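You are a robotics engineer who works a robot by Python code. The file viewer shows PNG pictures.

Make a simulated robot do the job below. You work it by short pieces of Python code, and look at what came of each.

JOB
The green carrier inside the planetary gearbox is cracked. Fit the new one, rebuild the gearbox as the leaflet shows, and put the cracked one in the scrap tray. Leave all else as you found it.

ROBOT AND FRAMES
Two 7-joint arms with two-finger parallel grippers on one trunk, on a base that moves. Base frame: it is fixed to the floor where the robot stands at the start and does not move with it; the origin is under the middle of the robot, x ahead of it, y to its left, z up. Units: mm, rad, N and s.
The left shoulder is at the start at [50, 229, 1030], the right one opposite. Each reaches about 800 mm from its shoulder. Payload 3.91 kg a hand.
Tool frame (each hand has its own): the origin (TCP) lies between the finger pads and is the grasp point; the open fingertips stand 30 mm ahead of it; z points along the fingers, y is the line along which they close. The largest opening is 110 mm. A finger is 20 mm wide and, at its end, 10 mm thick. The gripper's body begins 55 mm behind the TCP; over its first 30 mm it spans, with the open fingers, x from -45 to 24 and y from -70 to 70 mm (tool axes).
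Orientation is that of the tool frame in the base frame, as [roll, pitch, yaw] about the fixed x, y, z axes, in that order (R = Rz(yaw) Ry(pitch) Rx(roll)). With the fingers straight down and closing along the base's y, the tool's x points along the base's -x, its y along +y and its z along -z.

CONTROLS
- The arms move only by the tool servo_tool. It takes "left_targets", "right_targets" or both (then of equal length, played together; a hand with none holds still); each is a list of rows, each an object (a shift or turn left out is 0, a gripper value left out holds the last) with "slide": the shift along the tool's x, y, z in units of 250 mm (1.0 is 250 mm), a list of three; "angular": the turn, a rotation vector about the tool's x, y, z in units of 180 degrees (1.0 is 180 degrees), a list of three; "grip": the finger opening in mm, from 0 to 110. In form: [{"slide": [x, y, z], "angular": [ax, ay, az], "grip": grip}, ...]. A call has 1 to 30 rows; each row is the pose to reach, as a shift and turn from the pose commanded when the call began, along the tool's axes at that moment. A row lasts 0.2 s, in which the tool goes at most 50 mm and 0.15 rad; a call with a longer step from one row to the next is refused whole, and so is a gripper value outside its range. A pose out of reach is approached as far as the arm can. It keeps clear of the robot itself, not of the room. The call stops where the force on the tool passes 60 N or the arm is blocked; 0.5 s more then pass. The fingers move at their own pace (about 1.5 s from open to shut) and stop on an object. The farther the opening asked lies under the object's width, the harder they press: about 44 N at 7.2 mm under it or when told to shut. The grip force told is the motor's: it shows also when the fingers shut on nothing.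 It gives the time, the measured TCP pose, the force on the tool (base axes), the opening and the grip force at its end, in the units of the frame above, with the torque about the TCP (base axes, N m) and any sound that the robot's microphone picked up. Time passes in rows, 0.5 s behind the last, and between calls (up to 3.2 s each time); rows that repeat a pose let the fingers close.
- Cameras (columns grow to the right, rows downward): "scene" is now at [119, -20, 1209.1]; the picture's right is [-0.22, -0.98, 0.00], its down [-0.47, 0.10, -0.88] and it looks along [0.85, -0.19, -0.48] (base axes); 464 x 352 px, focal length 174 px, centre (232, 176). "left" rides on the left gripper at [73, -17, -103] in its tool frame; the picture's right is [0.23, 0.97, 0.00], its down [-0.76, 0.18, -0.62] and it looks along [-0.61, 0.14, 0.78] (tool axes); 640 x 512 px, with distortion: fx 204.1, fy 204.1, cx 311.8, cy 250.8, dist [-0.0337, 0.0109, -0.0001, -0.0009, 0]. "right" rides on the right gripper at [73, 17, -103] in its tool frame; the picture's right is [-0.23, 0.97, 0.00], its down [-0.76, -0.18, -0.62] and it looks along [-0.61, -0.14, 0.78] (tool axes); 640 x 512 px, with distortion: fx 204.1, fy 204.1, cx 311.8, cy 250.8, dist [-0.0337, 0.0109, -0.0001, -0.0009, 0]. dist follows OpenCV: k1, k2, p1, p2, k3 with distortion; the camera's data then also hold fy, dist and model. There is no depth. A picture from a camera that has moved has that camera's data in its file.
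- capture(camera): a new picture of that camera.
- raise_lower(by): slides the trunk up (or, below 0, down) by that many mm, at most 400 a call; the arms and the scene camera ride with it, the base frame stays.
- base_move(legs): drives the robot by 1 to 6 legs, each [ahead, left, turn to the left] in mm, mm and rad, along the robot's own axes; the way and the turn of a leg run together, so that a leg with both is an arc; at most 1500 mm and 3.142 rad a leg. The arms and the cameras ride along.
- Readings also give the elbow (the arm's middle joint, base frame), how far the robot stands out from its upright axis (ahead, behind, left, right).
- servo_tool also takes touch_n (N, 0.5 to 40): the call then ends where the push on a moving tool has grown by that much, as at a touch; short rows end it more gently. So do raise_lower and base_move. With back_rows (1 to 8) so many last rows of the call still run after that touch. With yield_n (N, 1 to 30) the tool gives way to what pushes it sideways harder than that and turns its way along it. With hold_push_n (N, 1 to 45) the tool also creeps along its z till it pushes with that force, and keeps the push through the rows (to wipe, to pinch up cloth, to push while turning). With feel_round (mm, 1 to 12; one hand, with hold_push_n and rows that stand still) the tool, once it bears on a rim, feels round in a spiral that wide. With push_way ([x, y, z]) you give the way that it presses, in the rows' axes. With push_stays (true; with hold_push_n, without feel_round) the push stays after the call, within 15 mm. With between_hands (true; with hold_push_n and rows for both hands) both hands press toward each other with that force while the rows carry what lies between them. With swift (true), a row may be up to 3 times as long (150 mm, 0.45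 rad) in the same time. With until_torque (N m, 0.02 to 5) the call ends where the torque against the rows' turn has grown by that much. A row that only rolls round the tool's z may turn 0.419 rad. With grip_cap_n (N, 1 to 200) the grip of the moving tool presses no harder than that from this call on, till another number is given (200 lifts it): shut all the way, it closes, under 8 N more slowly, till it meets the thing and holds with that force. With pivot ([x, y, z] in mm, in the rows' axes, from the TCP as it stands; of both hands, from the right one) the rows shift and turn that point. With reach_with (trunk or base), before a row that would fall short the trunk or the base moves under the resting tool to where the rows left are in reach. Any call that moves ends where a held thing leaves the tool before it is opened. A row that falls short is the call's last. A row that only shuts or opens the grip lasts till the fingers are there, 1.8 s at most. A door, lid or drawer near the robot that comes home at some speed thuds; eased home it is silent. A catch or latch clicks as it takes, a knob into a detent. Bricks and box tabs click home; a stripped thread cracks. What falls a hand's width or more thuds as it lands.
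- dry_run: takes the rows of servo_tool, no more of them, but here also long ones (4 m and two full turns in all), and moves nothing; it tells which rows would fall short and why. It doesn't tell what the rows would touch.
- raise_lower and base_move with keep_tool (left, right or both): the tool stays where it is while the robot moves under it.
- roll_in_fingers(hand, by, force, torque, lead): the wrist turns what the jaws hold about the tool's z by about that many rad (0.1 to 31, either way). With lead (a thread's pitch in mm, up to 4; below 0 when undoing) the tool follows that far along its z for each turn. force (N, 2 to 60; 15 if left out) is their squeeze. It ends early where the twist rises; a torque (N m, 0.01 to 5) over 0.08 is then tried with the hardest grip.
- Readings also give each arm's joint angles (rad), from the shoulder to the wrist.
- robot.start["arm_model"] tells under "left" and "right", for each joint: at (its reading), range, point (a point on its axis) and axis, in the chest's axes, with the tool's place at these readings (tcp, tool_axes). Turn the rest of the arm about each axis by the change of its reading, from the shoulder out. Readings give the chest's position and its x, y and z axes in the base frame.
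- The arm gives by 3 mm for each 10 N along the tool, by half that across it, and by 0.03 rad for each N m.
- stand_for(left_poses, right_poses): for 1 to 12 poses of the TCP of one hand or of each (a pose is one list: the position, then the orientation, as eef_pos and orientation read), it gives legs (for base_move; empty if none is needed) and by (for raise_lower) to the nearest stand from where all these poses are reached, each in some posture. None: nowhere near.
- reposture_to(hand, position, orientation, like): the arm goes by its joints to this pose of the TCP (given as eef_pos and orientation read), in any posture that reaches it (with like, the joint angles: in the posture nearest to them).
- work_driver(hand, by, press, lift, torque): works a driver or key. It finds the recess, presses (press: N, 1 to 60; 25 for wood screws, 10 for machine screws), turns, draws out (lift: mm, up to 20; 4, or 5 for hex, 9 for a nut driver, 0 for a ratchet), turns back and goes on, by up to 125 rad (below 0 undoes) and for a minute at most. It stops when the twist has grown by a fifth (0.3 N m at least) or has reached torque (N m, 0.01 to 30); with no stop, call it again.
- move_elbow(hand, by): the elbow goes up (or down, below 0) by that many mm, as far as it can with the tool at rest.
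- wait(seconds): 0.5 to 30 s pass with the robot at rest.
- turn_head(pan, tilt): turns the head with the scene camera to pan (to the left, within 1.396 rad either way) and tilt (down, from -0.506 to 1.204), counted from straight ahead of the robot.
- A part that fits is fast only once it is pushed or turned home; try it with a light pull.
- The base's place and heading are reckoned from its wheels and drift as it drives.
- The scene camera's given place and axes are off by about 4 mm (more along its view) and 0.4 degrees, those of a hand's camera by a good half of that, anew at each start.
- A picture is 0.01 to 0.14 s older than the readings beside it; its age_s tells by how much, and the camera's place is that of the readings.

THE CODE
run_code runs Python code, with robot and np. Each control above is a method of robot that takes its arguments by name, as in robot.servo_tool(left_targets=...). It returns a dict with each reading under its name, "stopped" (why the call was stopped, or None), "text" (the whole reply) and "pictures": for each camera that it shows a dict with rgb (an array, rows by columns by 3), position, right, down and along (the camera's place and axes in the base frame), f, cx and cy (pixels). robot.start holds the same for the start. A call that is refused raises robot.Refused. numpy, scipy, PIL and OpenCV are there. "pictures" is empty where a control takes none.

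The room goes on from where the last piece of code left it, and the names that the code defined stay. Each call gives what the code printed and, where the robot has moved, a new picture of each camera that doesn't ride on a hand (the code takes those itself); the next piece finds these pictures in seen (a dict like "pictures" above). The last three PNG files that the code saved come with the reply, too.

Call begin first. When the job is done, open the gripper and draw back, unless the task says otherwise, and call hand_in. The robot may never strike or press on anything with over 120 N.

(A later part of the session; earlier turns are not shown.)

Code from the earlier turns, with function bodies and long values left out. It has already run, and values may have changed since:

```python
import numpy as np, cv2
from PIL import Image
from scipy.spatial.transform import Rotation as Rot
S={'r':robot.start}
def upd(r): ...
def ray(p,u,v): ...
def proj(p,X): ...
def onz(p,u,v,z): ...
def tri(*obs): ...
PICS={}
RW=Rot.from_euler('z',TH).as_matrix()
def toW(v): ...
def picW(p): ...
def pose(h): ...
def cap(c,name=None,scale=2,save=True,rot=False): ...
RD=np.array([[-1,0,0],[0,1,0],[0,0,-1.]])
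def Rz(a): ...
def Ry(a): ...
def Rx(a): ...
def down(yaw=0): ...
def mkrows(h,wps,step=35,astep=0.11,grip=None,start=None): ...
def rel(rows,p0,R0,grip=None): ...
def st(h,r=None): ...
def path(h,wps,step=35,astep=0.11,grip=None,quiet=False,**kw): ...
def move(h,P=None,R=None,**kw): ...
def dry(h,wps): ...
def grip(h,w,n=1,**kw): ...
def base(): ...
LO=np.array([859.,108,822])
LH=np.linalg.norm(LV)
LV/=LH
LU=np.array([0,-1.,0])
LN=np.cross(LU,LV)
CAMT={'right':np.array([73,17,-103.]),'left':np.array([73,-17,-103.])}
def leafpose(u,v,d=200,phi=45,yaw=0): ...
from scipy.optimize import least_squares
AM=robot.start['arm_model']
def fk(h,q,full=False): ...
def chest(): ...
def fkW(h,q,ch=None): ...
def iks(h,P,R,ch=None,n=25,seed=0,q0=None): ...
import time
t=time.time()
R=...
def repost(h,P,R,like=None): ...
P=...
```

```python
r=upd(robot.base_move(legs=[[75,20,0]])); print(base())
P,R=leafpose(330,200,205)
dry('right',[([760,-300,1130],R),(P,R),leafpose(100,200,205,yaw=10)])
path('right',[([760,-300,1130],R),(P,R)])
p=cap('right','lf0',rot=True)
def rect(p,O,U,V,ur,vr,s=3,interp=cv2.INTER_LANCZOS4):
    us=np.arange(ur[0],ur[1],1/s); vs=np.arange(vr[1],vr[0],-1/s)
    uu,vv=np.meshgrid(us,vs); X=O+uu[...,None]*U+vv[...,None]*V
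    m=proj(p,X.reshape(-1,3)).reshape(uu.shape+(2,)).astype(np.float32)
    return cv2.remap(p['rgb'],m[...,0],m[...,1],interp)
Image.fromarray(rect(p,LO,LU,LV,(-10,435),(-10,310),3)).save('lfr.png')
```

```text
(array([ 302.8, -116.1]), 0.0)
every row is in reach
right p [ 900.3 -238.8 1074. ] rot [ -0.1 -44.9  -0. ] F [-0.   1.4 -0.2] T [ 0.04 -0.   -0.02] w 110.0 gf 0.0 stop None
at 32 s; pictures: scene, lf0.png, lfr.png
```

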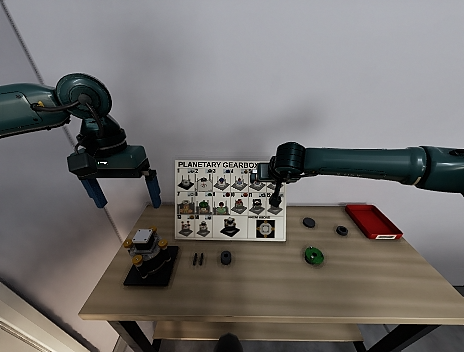

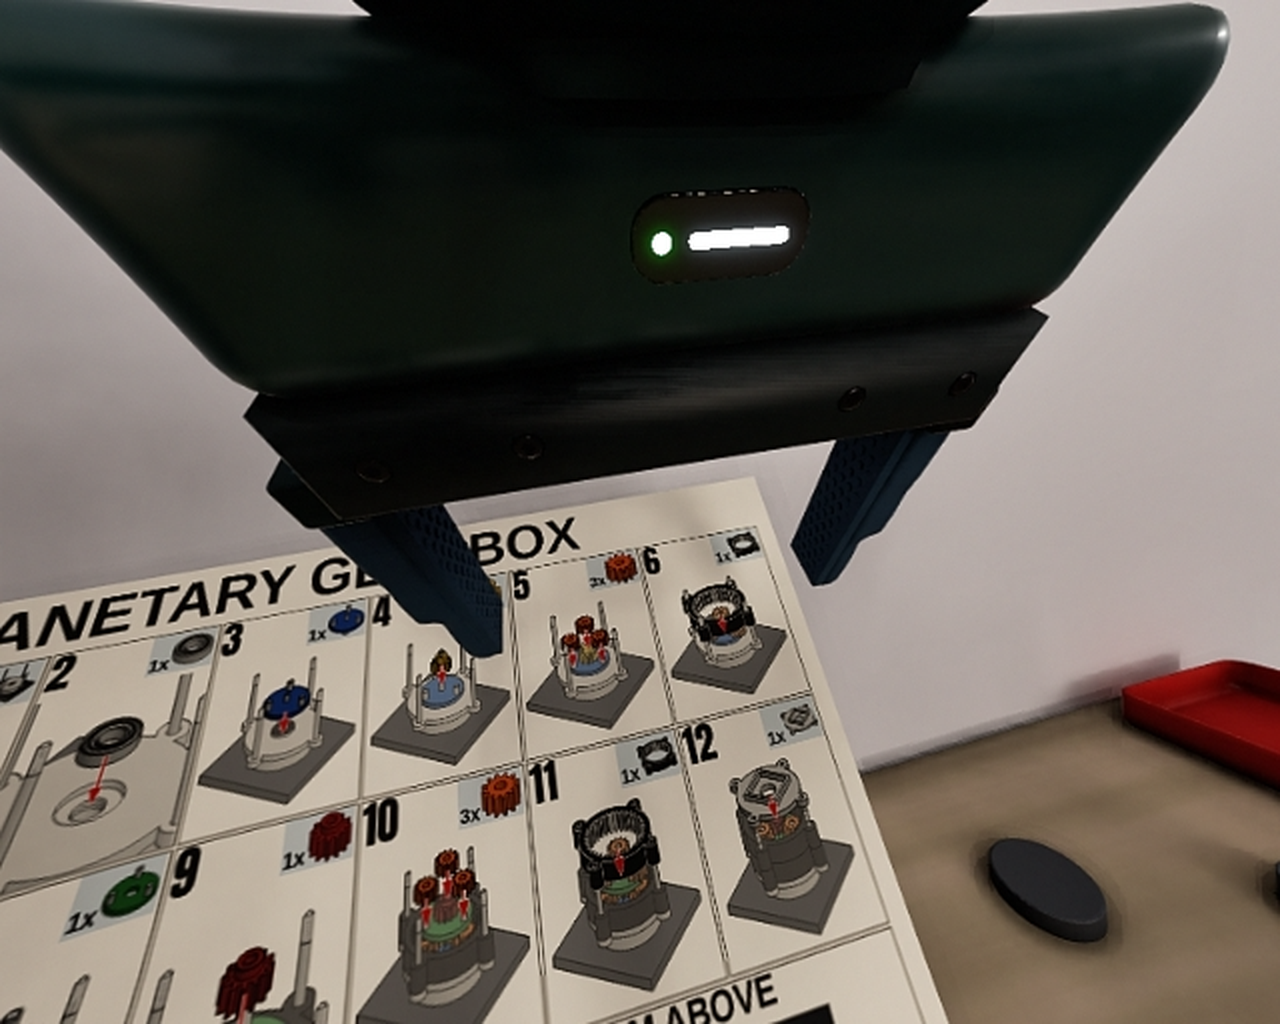

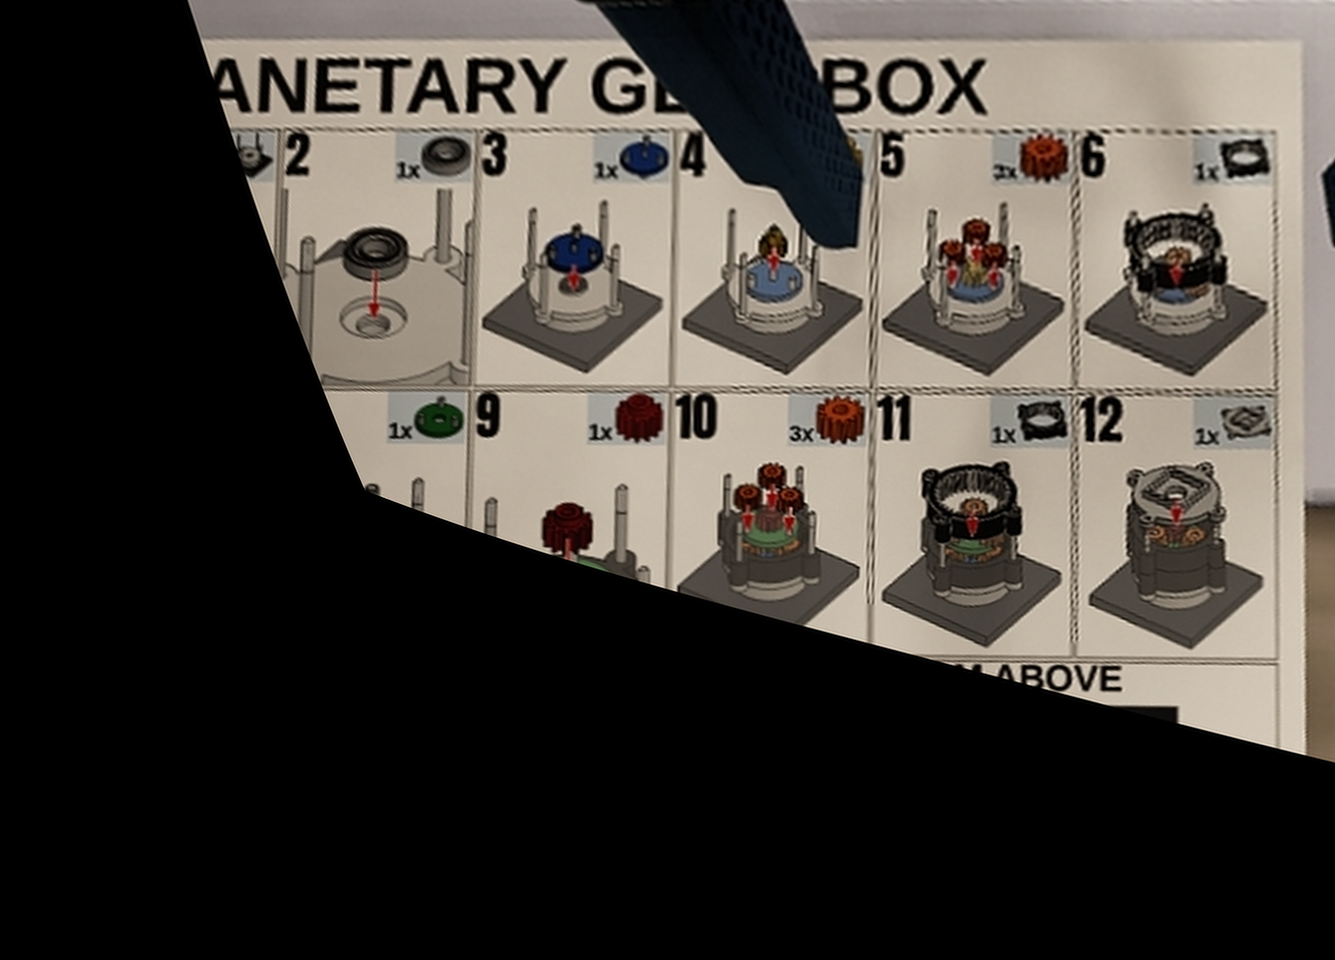

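```python
move('left',[640,190,1200],RD)
views=[(340,195,0,(215,420),(95,190)),(340,100,0,(215,425),(0,105)),(190,100,0,(70,290),(0,105))]
for i,(u,v,yaw,ur,vr) in enumerate(views):
    P,R=leafpose(u,v-20,187,phi=47,yaw=yaw)
    move('right',P,R)
    p=cap('right','lf%d'%(i+1),save=False)
    Image.fromarray(rect(p,LO,LU,LV,ur,vr,7)).save('lfr%d.png'%i)
```

```text
left p [ 641.1  192.1 1203.1] rot [-0.1 -0.2 -0.3] F [0.3 1.2 0.1] T [-0.01  0.01 -0.01] w 110.1 gf 0.0 stop None 
right p [ 902.9 -249.4 1049.9] rot [ -0.1 -47.    0.3] F [-0.8 -0.4  0.3] T [-0.01  0.    0.01] w 110.0 gf 0.1 stop None 
right p [ 861.6 -249.6  963.4] rot [ -0.  -47.1  -0.2] F [-0.   0.6 -0.2] T [0.   0.01 0.  ] w 110.0 gf 0.1 stop None 
right p [857.6 -99.5 966.4] rot [ -0.1 -46.9   0.3] F [ 0.5  0.5 -1. ] T [-0.04  0.02  0.  ] w 110.0 gf 0.0 stop None
at 36 s; pictures: scene, lfr0.png, lfr1.png, lfr2.png
```

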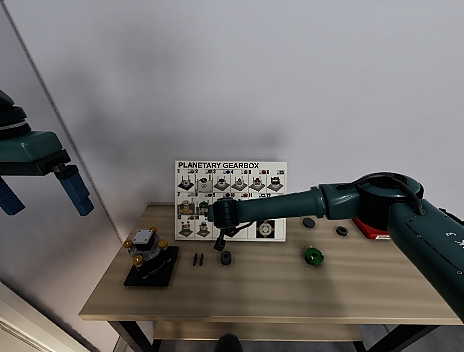

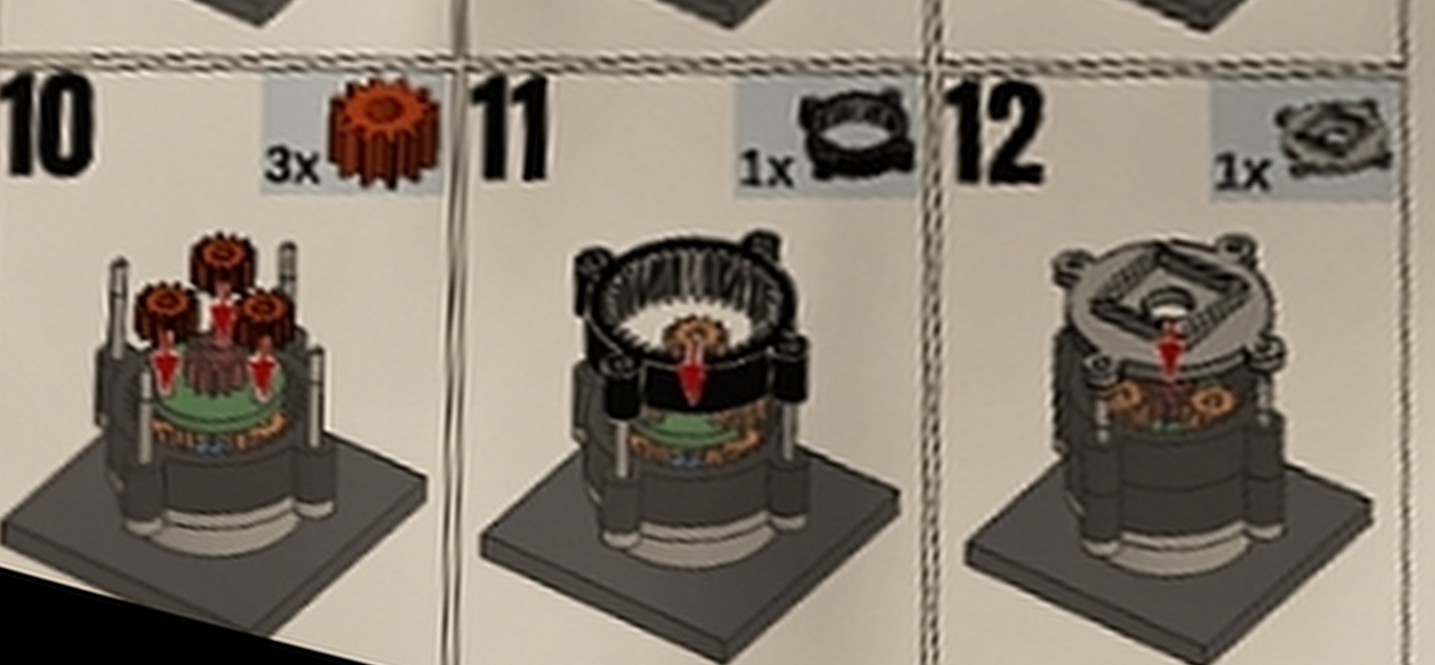

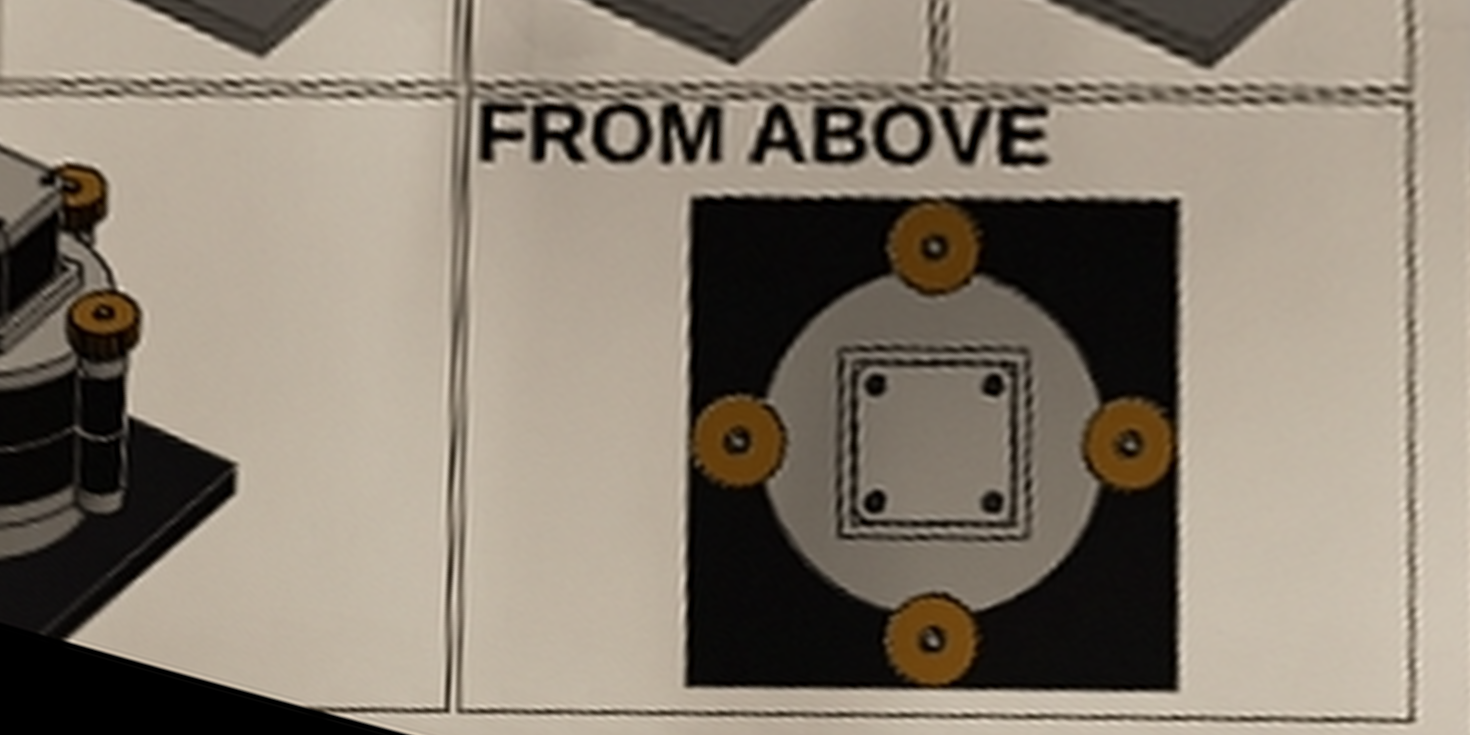

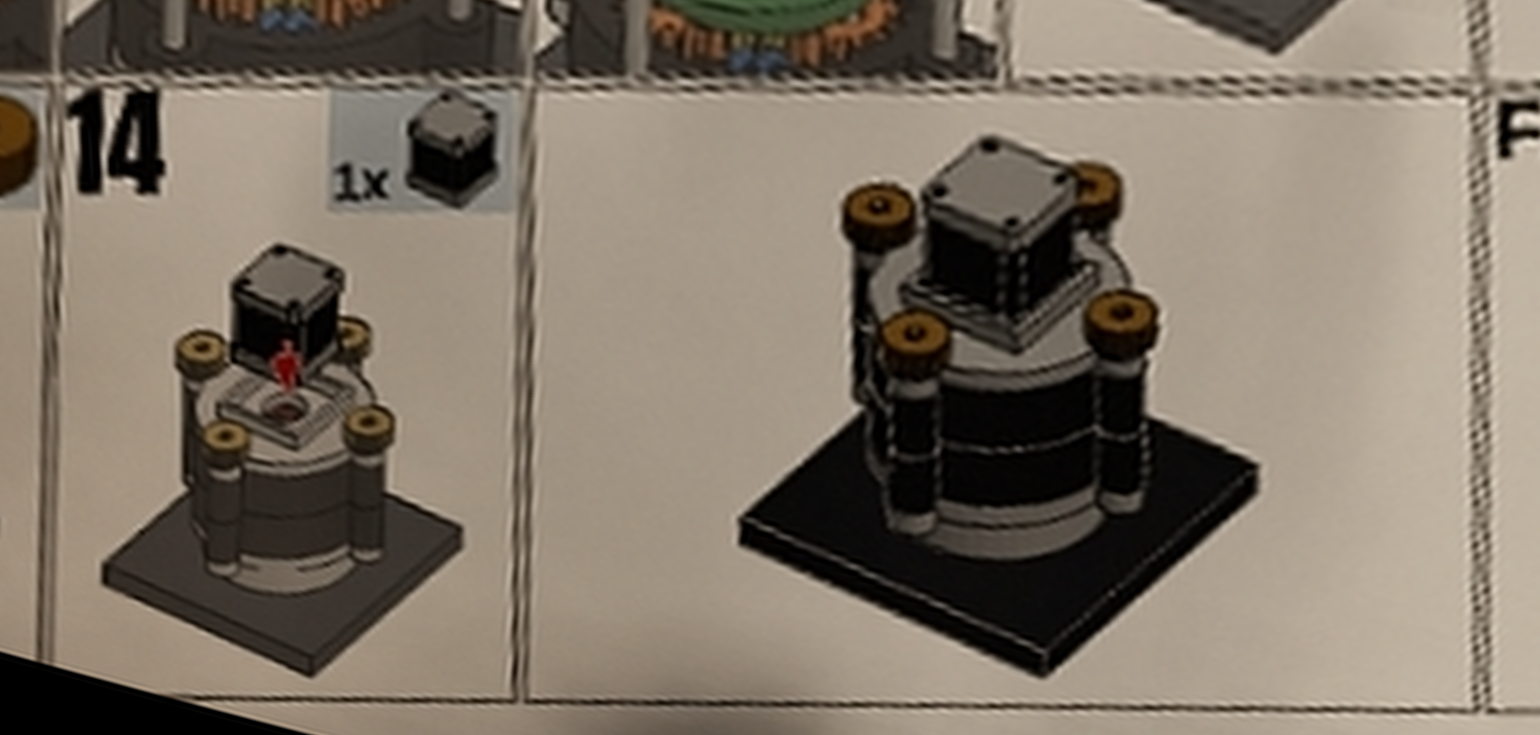

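```python
views=[(150,165,10,(60,220),(95,190)),(95,185,20,(0,150),(95,190)),(135,110,25,(0,150),(0,105))]
for i,(u,v,yaw,ur,vr) in enumerate(views):
    P,R=leafpose(u,v,195,phi=45,yaw=yaw)
    tips=[P+R@np.array([x,y,30]) for x in(-10,10) for y in(-65,65)]
    print(P,[round((t-LO)@LN) for t in tips])
    off=22-min((t-LO)@LN for t in tips); P=P+LN*off
    move('right',P,R)
    p=cap('right','lf%d'%(i+4),save=False)
    Image.fromarray(rect(p,LO,LU,LV,ur,vr,8)).save('lfr%d.png'%i)
```

```text
[ 893.41  -37.13 1039.43] [34, 54, 39, 59]
right p [ 907.9  -36.2 1034. ] rot [  0.7 -45.4   9.3] F [0. 0. 0.] T [-0.   -0.01  0.  ] w 110.0 gf 0.2 stop None 
[ 900.31   39.59 1056.94] [28, 67, 32, 71]
right p [ 901.7   39.4 1053.5] rot [ -0.1 -44.9  20.1] F [-0.4  0.2  0.2] T [ 0.06  0.02 -0.01] w 110.0 gf 0.1 stop None 
[861.32  10.19 991.26] [26, 74, 31, 79]
right p [863.9   9.5 990.7] rot [ -0.1 -45.   25.2] F [ 0.8 -0.  -0.1] T [ 0.01 -0.03 -0.01] w 110.0 gf 0.0 stop None
at 41 s; pictures: scene, lfr0.png, lfr1.png, lfr2.png
```

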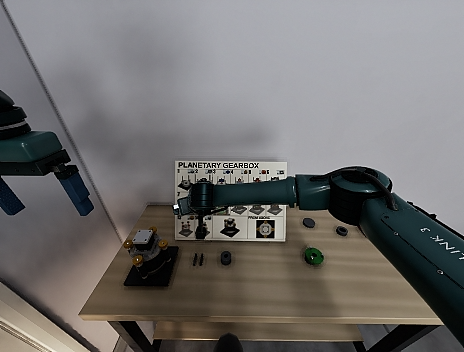

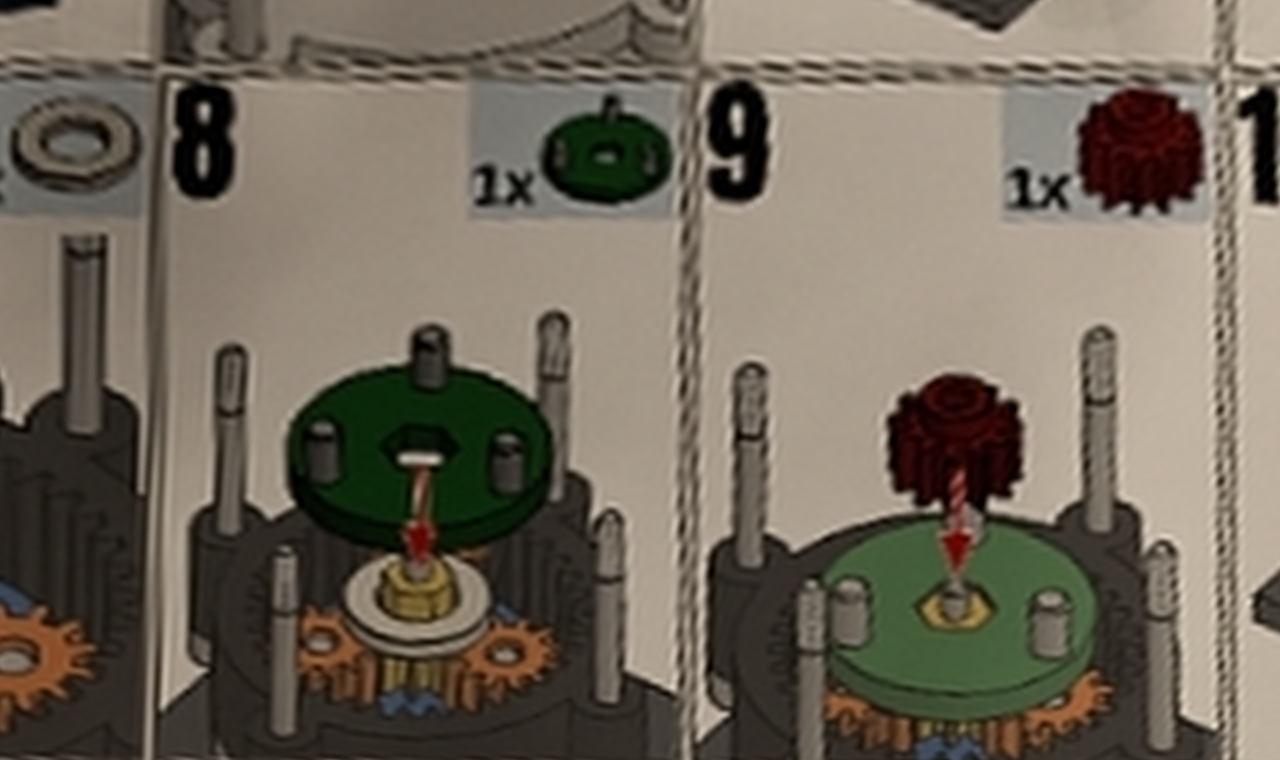

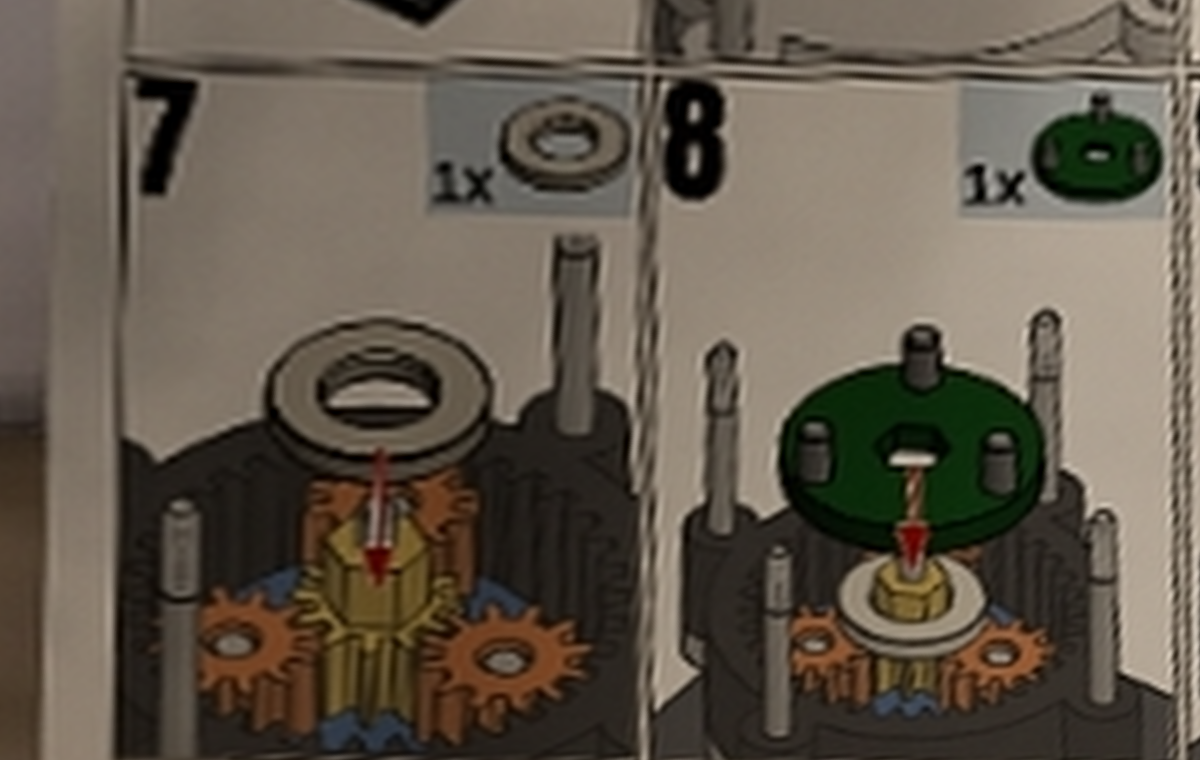

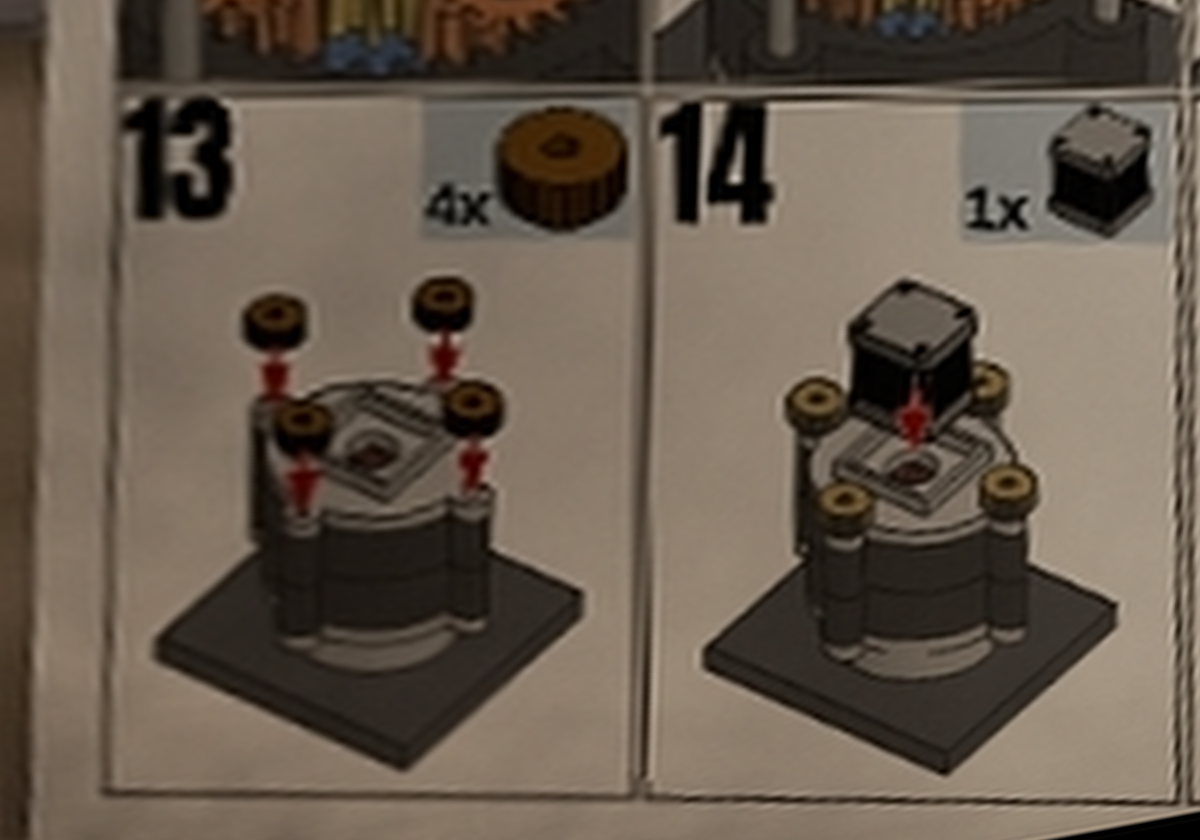

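```python
def lookpose(h,X,az,el,d,off=22):
    # az: direction of view in plan (deg, 0 = ahead), el: angle of the view from straight down
    X=np.array(X,float); R=Rz(az)@Ry(-(el-off))@RD
    v=Rz(az)@np.array([np.sin(np.radians(el)),0,-np.cos(np.radians(el))])
    return X-v*d-R@CAMT[h],R
def crop(p,X,half=80,scale=6,name=None,rot=True,gain=1.0,gamma=1.0):
    u,v=proj(p,X)[0]; u0,v0=int(round(u-half)),int(round(v-half))
    im=Image.fromarray(p['rgb']).crop((u0,v0,u0+2*half,v0+2*half)).resize((2*half*scale,)*2,Image.BICUBIC)
    if gain!=1 or gamma!=1: im=Image.fromarray((np.clip((np.array(im)/255.*gain),0,1)**gamma*255).astype(np.uint8))
    if rot: im=im.rotate(180)
    if name: im.save(name+'.png')
    return im
P,R=pose('right')
P1,R1=lookpose('right',[765,145,920],60,50,250)
print(P1)
path('right',[([800,-20,1060],R),(P1,R1)])
p=cap('right','g0',rot=True)
P2,R2=lookpose('right',[785,-50,820],20,30,220); print(P2)
path('right',[([740,-20,1030],R2),(P2,R2)])
p=cap('right','g1',rot=True)
```

```text
[ 740.37   68.34 1024.02]
right p [ 742.2   69.3 1025. ] rot [  0.1 -27.7  59.9] F [-0.4 -0.1  0. ] T [-0.01 -0.02  0.01] w 110.0 gf 0.1 stop None 
[768.85 -73.97 918.69]
right p [768.1 -73.3 918.6] rot [ 0.  -8.  20.2] F [-0.5 -0.2 -0.9] T [-0.03  0.01 -0.01] w 110.0 gf 0.0 stop None
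at 46 s; pictures: scene, g0.png, g1.png
```

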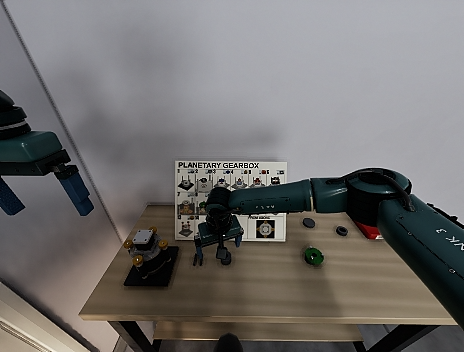

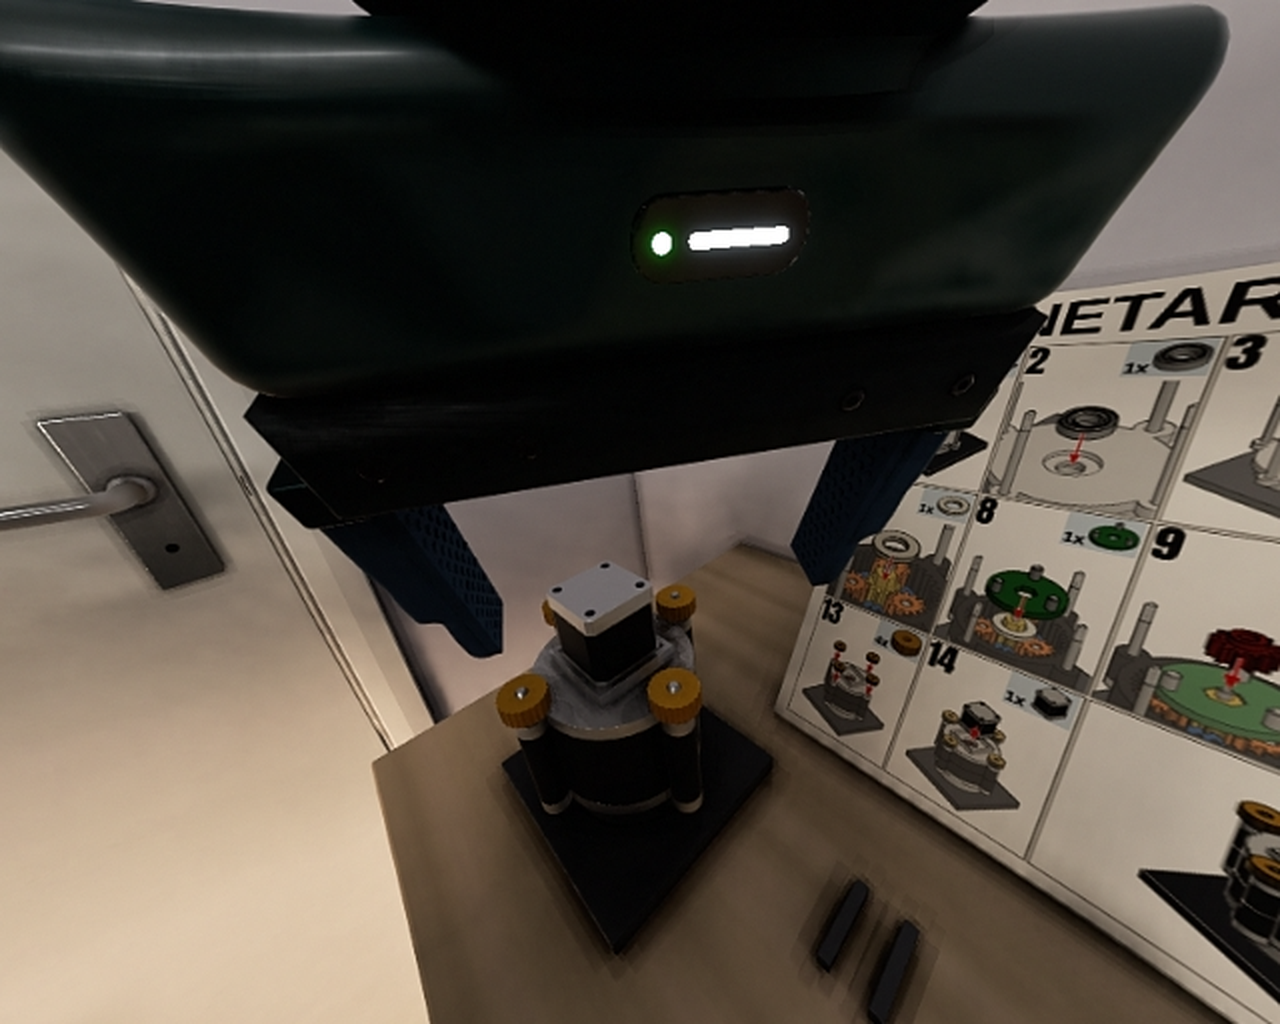

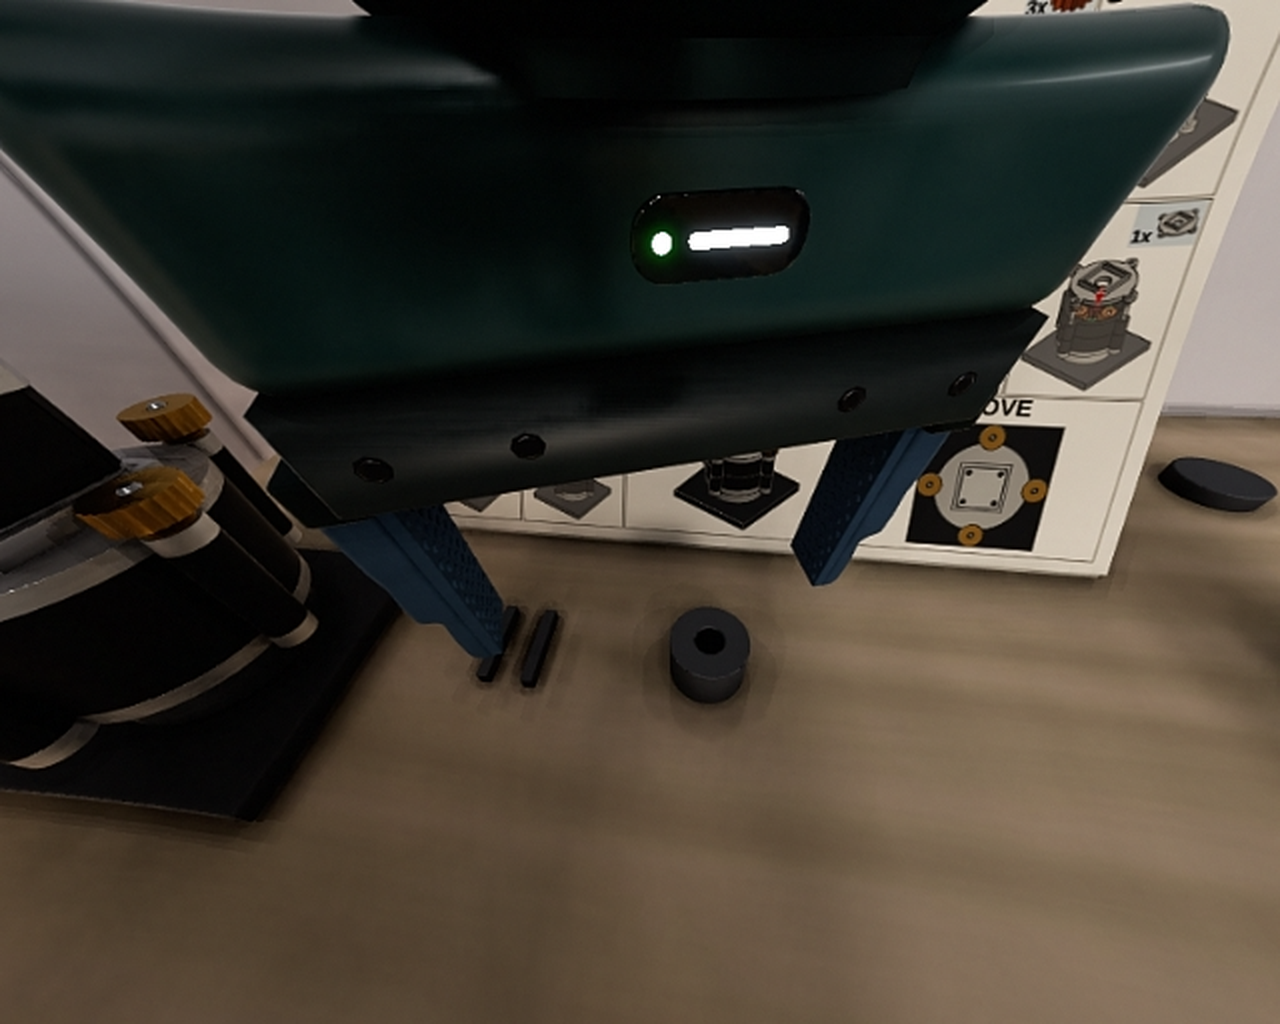

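```python
P2,R2=lookpose('right',[785,-388,835],0,25,185); print(P2)
path('right',[([750,-90,960],None),([750,-388,960],R2),(P2,R2)])
p=cap('right','n0',rot=True)
crop(p,[785,-388,835],60,8,'n0c')
```

```text
[ 785.11 -405.    903.63]
right p [ 783.3 -407.6  902. ] rot [-0.  -2.9 -0.3] F [-0.7 -0.5  0.8] T [ 0.01  0.01 -0.01] w 110.0 gf 0.1 stop None
at 49 s; pictures: scene, n0.png, n0c.png
```

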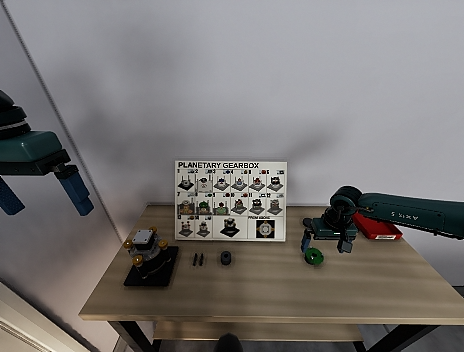

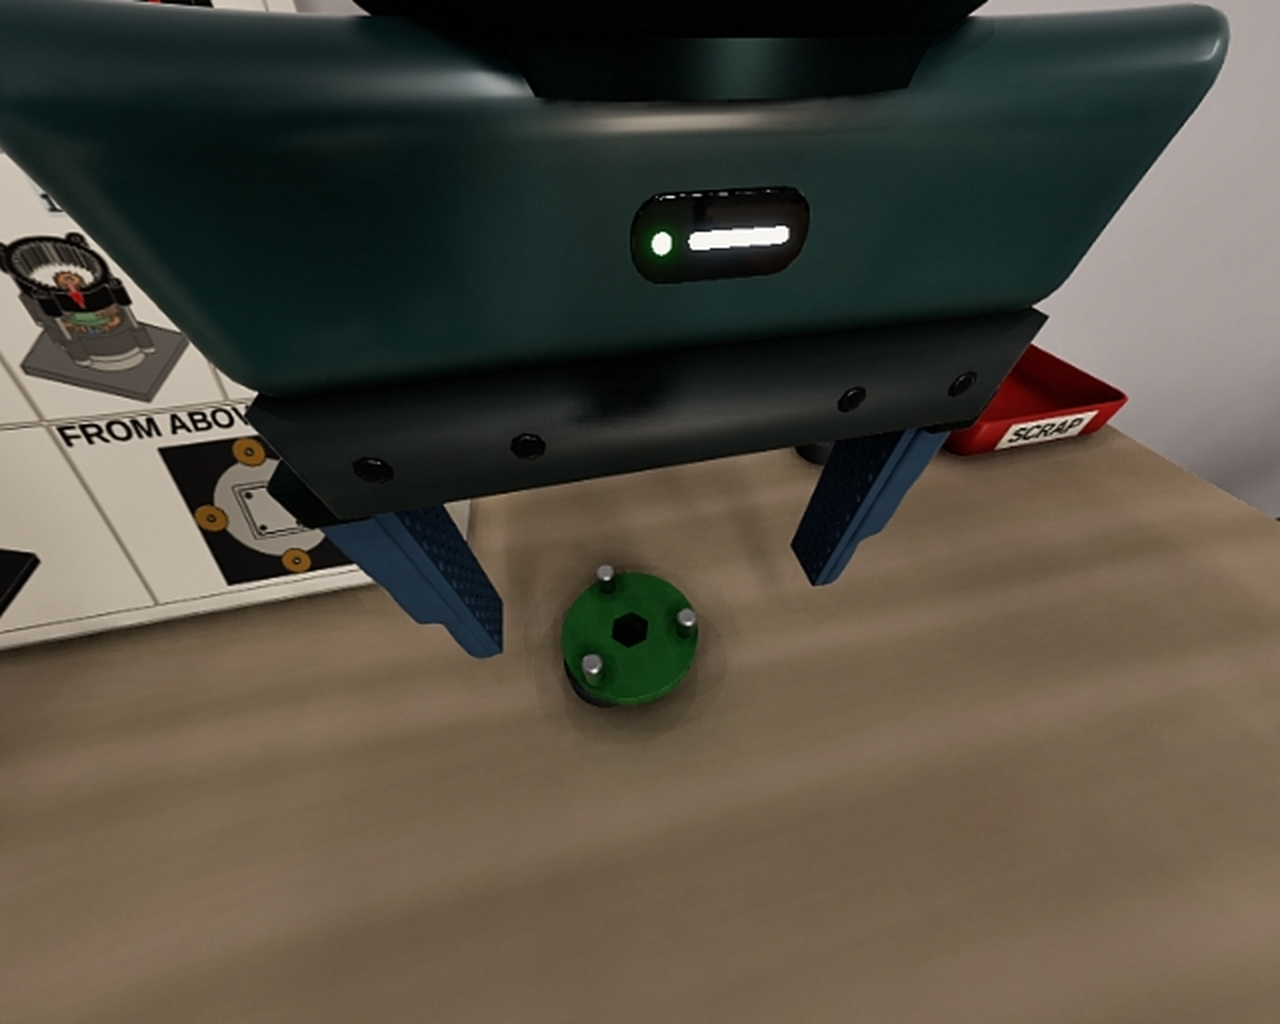

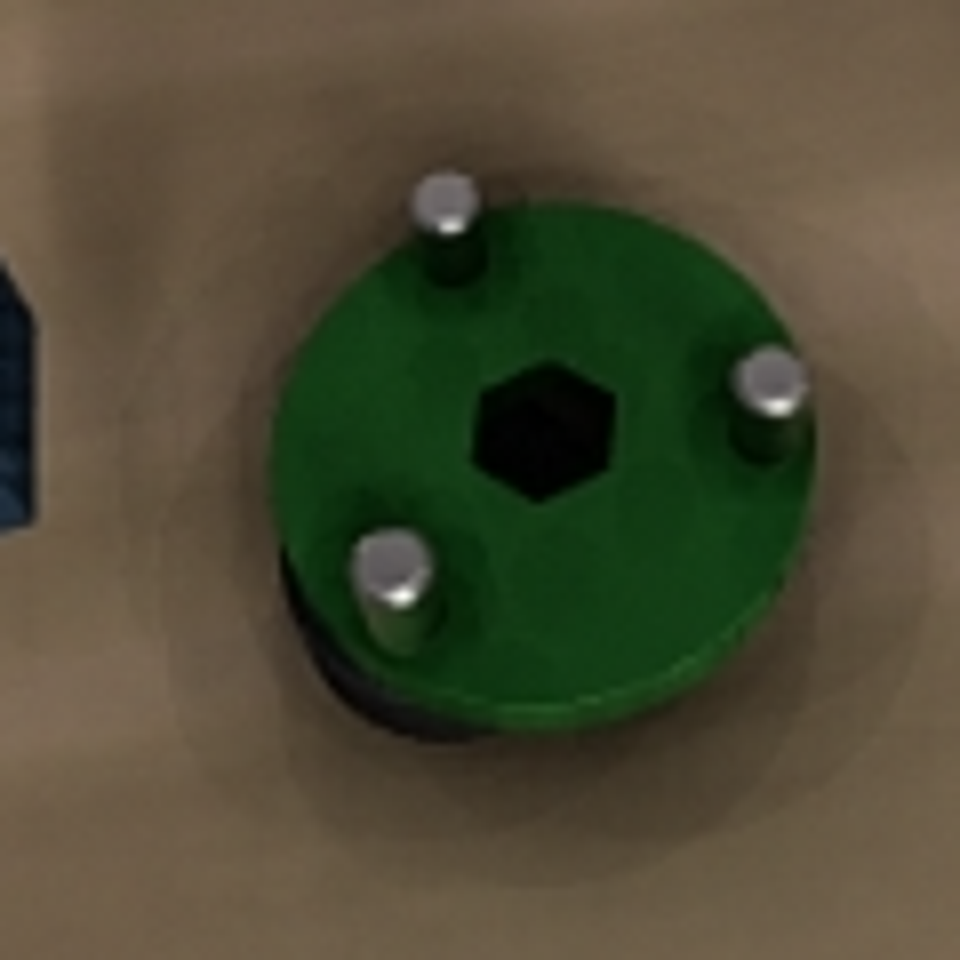

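```python
NC=np.array([783,-390,838.])
ims=[]
vs=[(0,55,185),(40,50,185),(45,25,185),(85,25,185),(-35,25,185),(-35,50,200),(0,10,230)]
for i,(az,el,d) in enumerate(vs):
    P,R=lookpose('right',NC,az,el,d)
    tips=[P+R@np.array([x,y,30]) for x in(-10,10) for y in(-65,65)]
    print(P.round(),round(min(t[2] for t in tips)), round((P+R@np.array([110,17,-103]))[2]))
    move('right',P,R)
    robot.wait(seconds=0.5)
    p=cap('right','n%d'%(i+1),save=False)
    ims.append(np.array(crop(p,NC,50,4)))
ims.append(np.array(crop(PICS['n0'],NC,50,4)))
Image.fromarray(np.vstack([np.hstack(ims[:4]),np.hstack(ims[4:])])).save('m.png')
```

```text
[ 749. -407.  897.] 867 924
right p [ 750.4 -405.3  898.8] rot [ -0.  -33.2   0.2] F [ 0.8  0.2 -0.3] T [-0.04  0.06 -0.02] w 110.0 gf 0.1 stop None 
[ 772. -422.  900.] 869 940
right p [ 770.  -420.5  899.7] rot [  0.1 -28.9  35.6] F [ 0.1 -0.8  1. ] T [-0.05  0.08  0.01] w 110.0 gf 0.0 stop None 
[ 795. -402.  907.] 876 1004
right p [ 771.1 -418.   900.1] rot [ -0.2 -25.6  36.7] F [-0.6  0.5 -0.1] T [ 0.02  0.   -0.01] w 110.0 gf 0.1 stop None 
[ 800. -391.  907.] 876 1004
right p [ 770.3 -416.6  901.7] rot [ -0.7 -25.3  37.4] F [-0.9  0.6  0.3] T [-0.01  0.    0.01] w 110.0 gf 0.1 stop None 
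[ 773. -404.  907.] 876 1004
right p [ 773.7 -404.2  904.8] rot [ -0.1  -2.9 -35.4] F [ 0.3 -0.5  0.4] T [-0.05  0.    0.02] w 110.0 gf 0.0 stop None 
[ 740. -381.  910.] 879 949
right p [ 740.9 -380.5  910.6] rot [  0.1 -28.  -34.8] F [-0.5  0.5 -0.1] T [ 0.01 -0.   -0.02] w 110.0 gf 0.1 stop None 
[ 793. -407.  949.] 917 1072
right p [ 791.9 -406.6  950.2] rot [ 0.1 12.2  0. ] F [-0.2  0.1  0.3] T [ 0.   -0.02 -0.01] w 110.0 gf 0.0 stop None
at 64 s; pictures: scene, m.png
```

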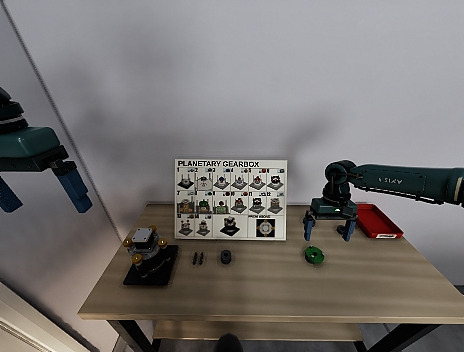

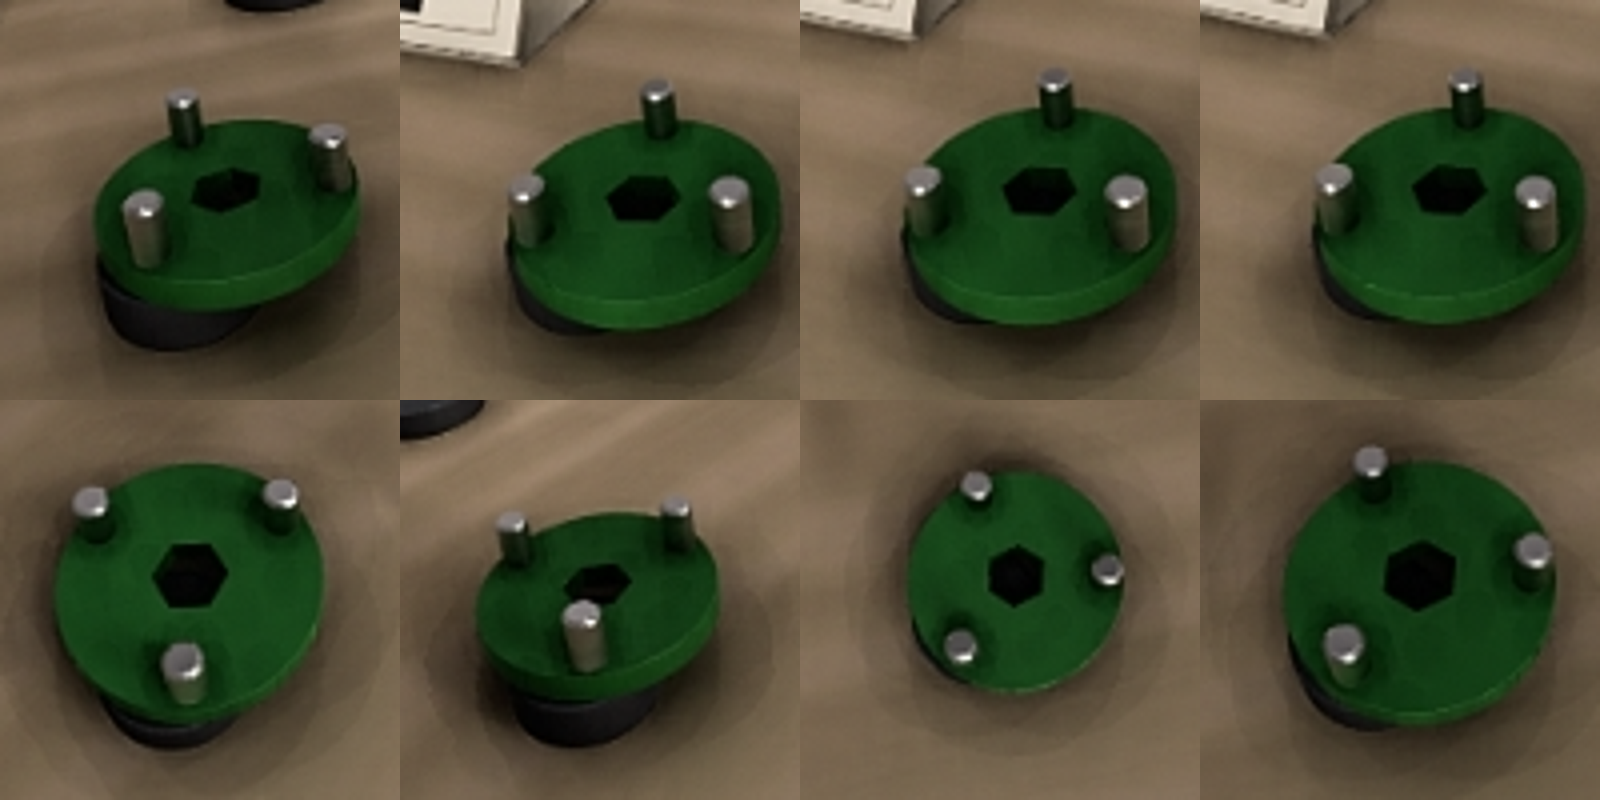

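```python
def handpts(h,P,R,w=110):
    s=1 if h=='right' else -1
    pts=[(x,y,30) for x in(-10,10) for y in(-w/2-10,-w/2,w/2,w/2+10)]+[(x,y,-55) for x in(-45,24) for y in(-80,0,80)]+[(100,17*s,-103),(75,17*s,-85)]
    return P+np.array(pts)@R.T
G=np.array([760,145,965.])
path('right',[([720,-380,1050],down(0)),([700,-150,1080],down(30))])
ims=[]
vs=[(45,55,200),(75,55,200),(80,35,190),(50,30,190),(20,45,210)]
for i,(az,el,d) in enumerate(vs):
    P,R=lookpose('right',G,az,el,d)
    hp=handpts('right',P,R); print(P.round(),hp[:,2].min().round(),((hp-LO)@LN).min().round())
    move('right',P,R)
    robot.wait(seconds=0.5)
    p=cap('right','gr%d'%i,save=False)
    ims.append(np.array(crop(p,G-[0,0,30],90,3)))
ims.append(np.array(crop(PICS['g0'],G-[0,0,30],90,3)))
Image.fromarray(np.vstack([np.hstack(ims[:3]),np.hstack(ims[3:])])).save('m.png')
```

```text
right p [ 698.9 -151.9 1078.1] rot [-0.1 -0.2 30.1] F [-0.7  0.4 -0.4] T [ 0.    0.01 -0.01] w 110.0 gf 0.2 stop None 
[ 739.  100. 1033.] 1002.0 142.0
right p [ 739.9  101.9 1032.5] rot [ -0.2 -32.8  45.1] F [ 0.1 -0.3 -0.6] T [-0.05  0.02 -0.02] w 110.0 gf 0.0 stop None 
[ 764.   96. 1033.] 1002.0 113.0
right p [ 764.8   93.9 1034.9] rot [ -0.1 -33.3  74. ] F [-0.  -0.1 -0.9] T [-0.02 -0.    0.  ] w 110.0 gf 0.0 stop None 
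[ 774.  128. 1037.] 1005.0 106.0
right p [ 764.9   93.9 1034.9] rot [ -0.1 -33.2  73.9] F [-1.   0.6  0.3] T [-0.03  0.01  0.01] w 110.0 gf 0.1 stop None 
[ 768.  128. 1038.] 1007.0 119.0
right p [ 767.1  119.8 1037.1] rot [  1.2 -13.8  55.1] F [-0.2  0.1  0.3] T [-0.01  0.02  0.01] w 110.0 gf 0.1 stop None 
[ 727.  115. 1047.] 1016.0 176.0
right p [ 732.7  114.9 1044.8] rot [ -0.8 -22.   25.1] F [-0.3 -0.   0.1] T [-0.04 -0.01  0.01] w 110.0 gf 0.0 stop None
at 77 s; pictures: scene, m.png
```

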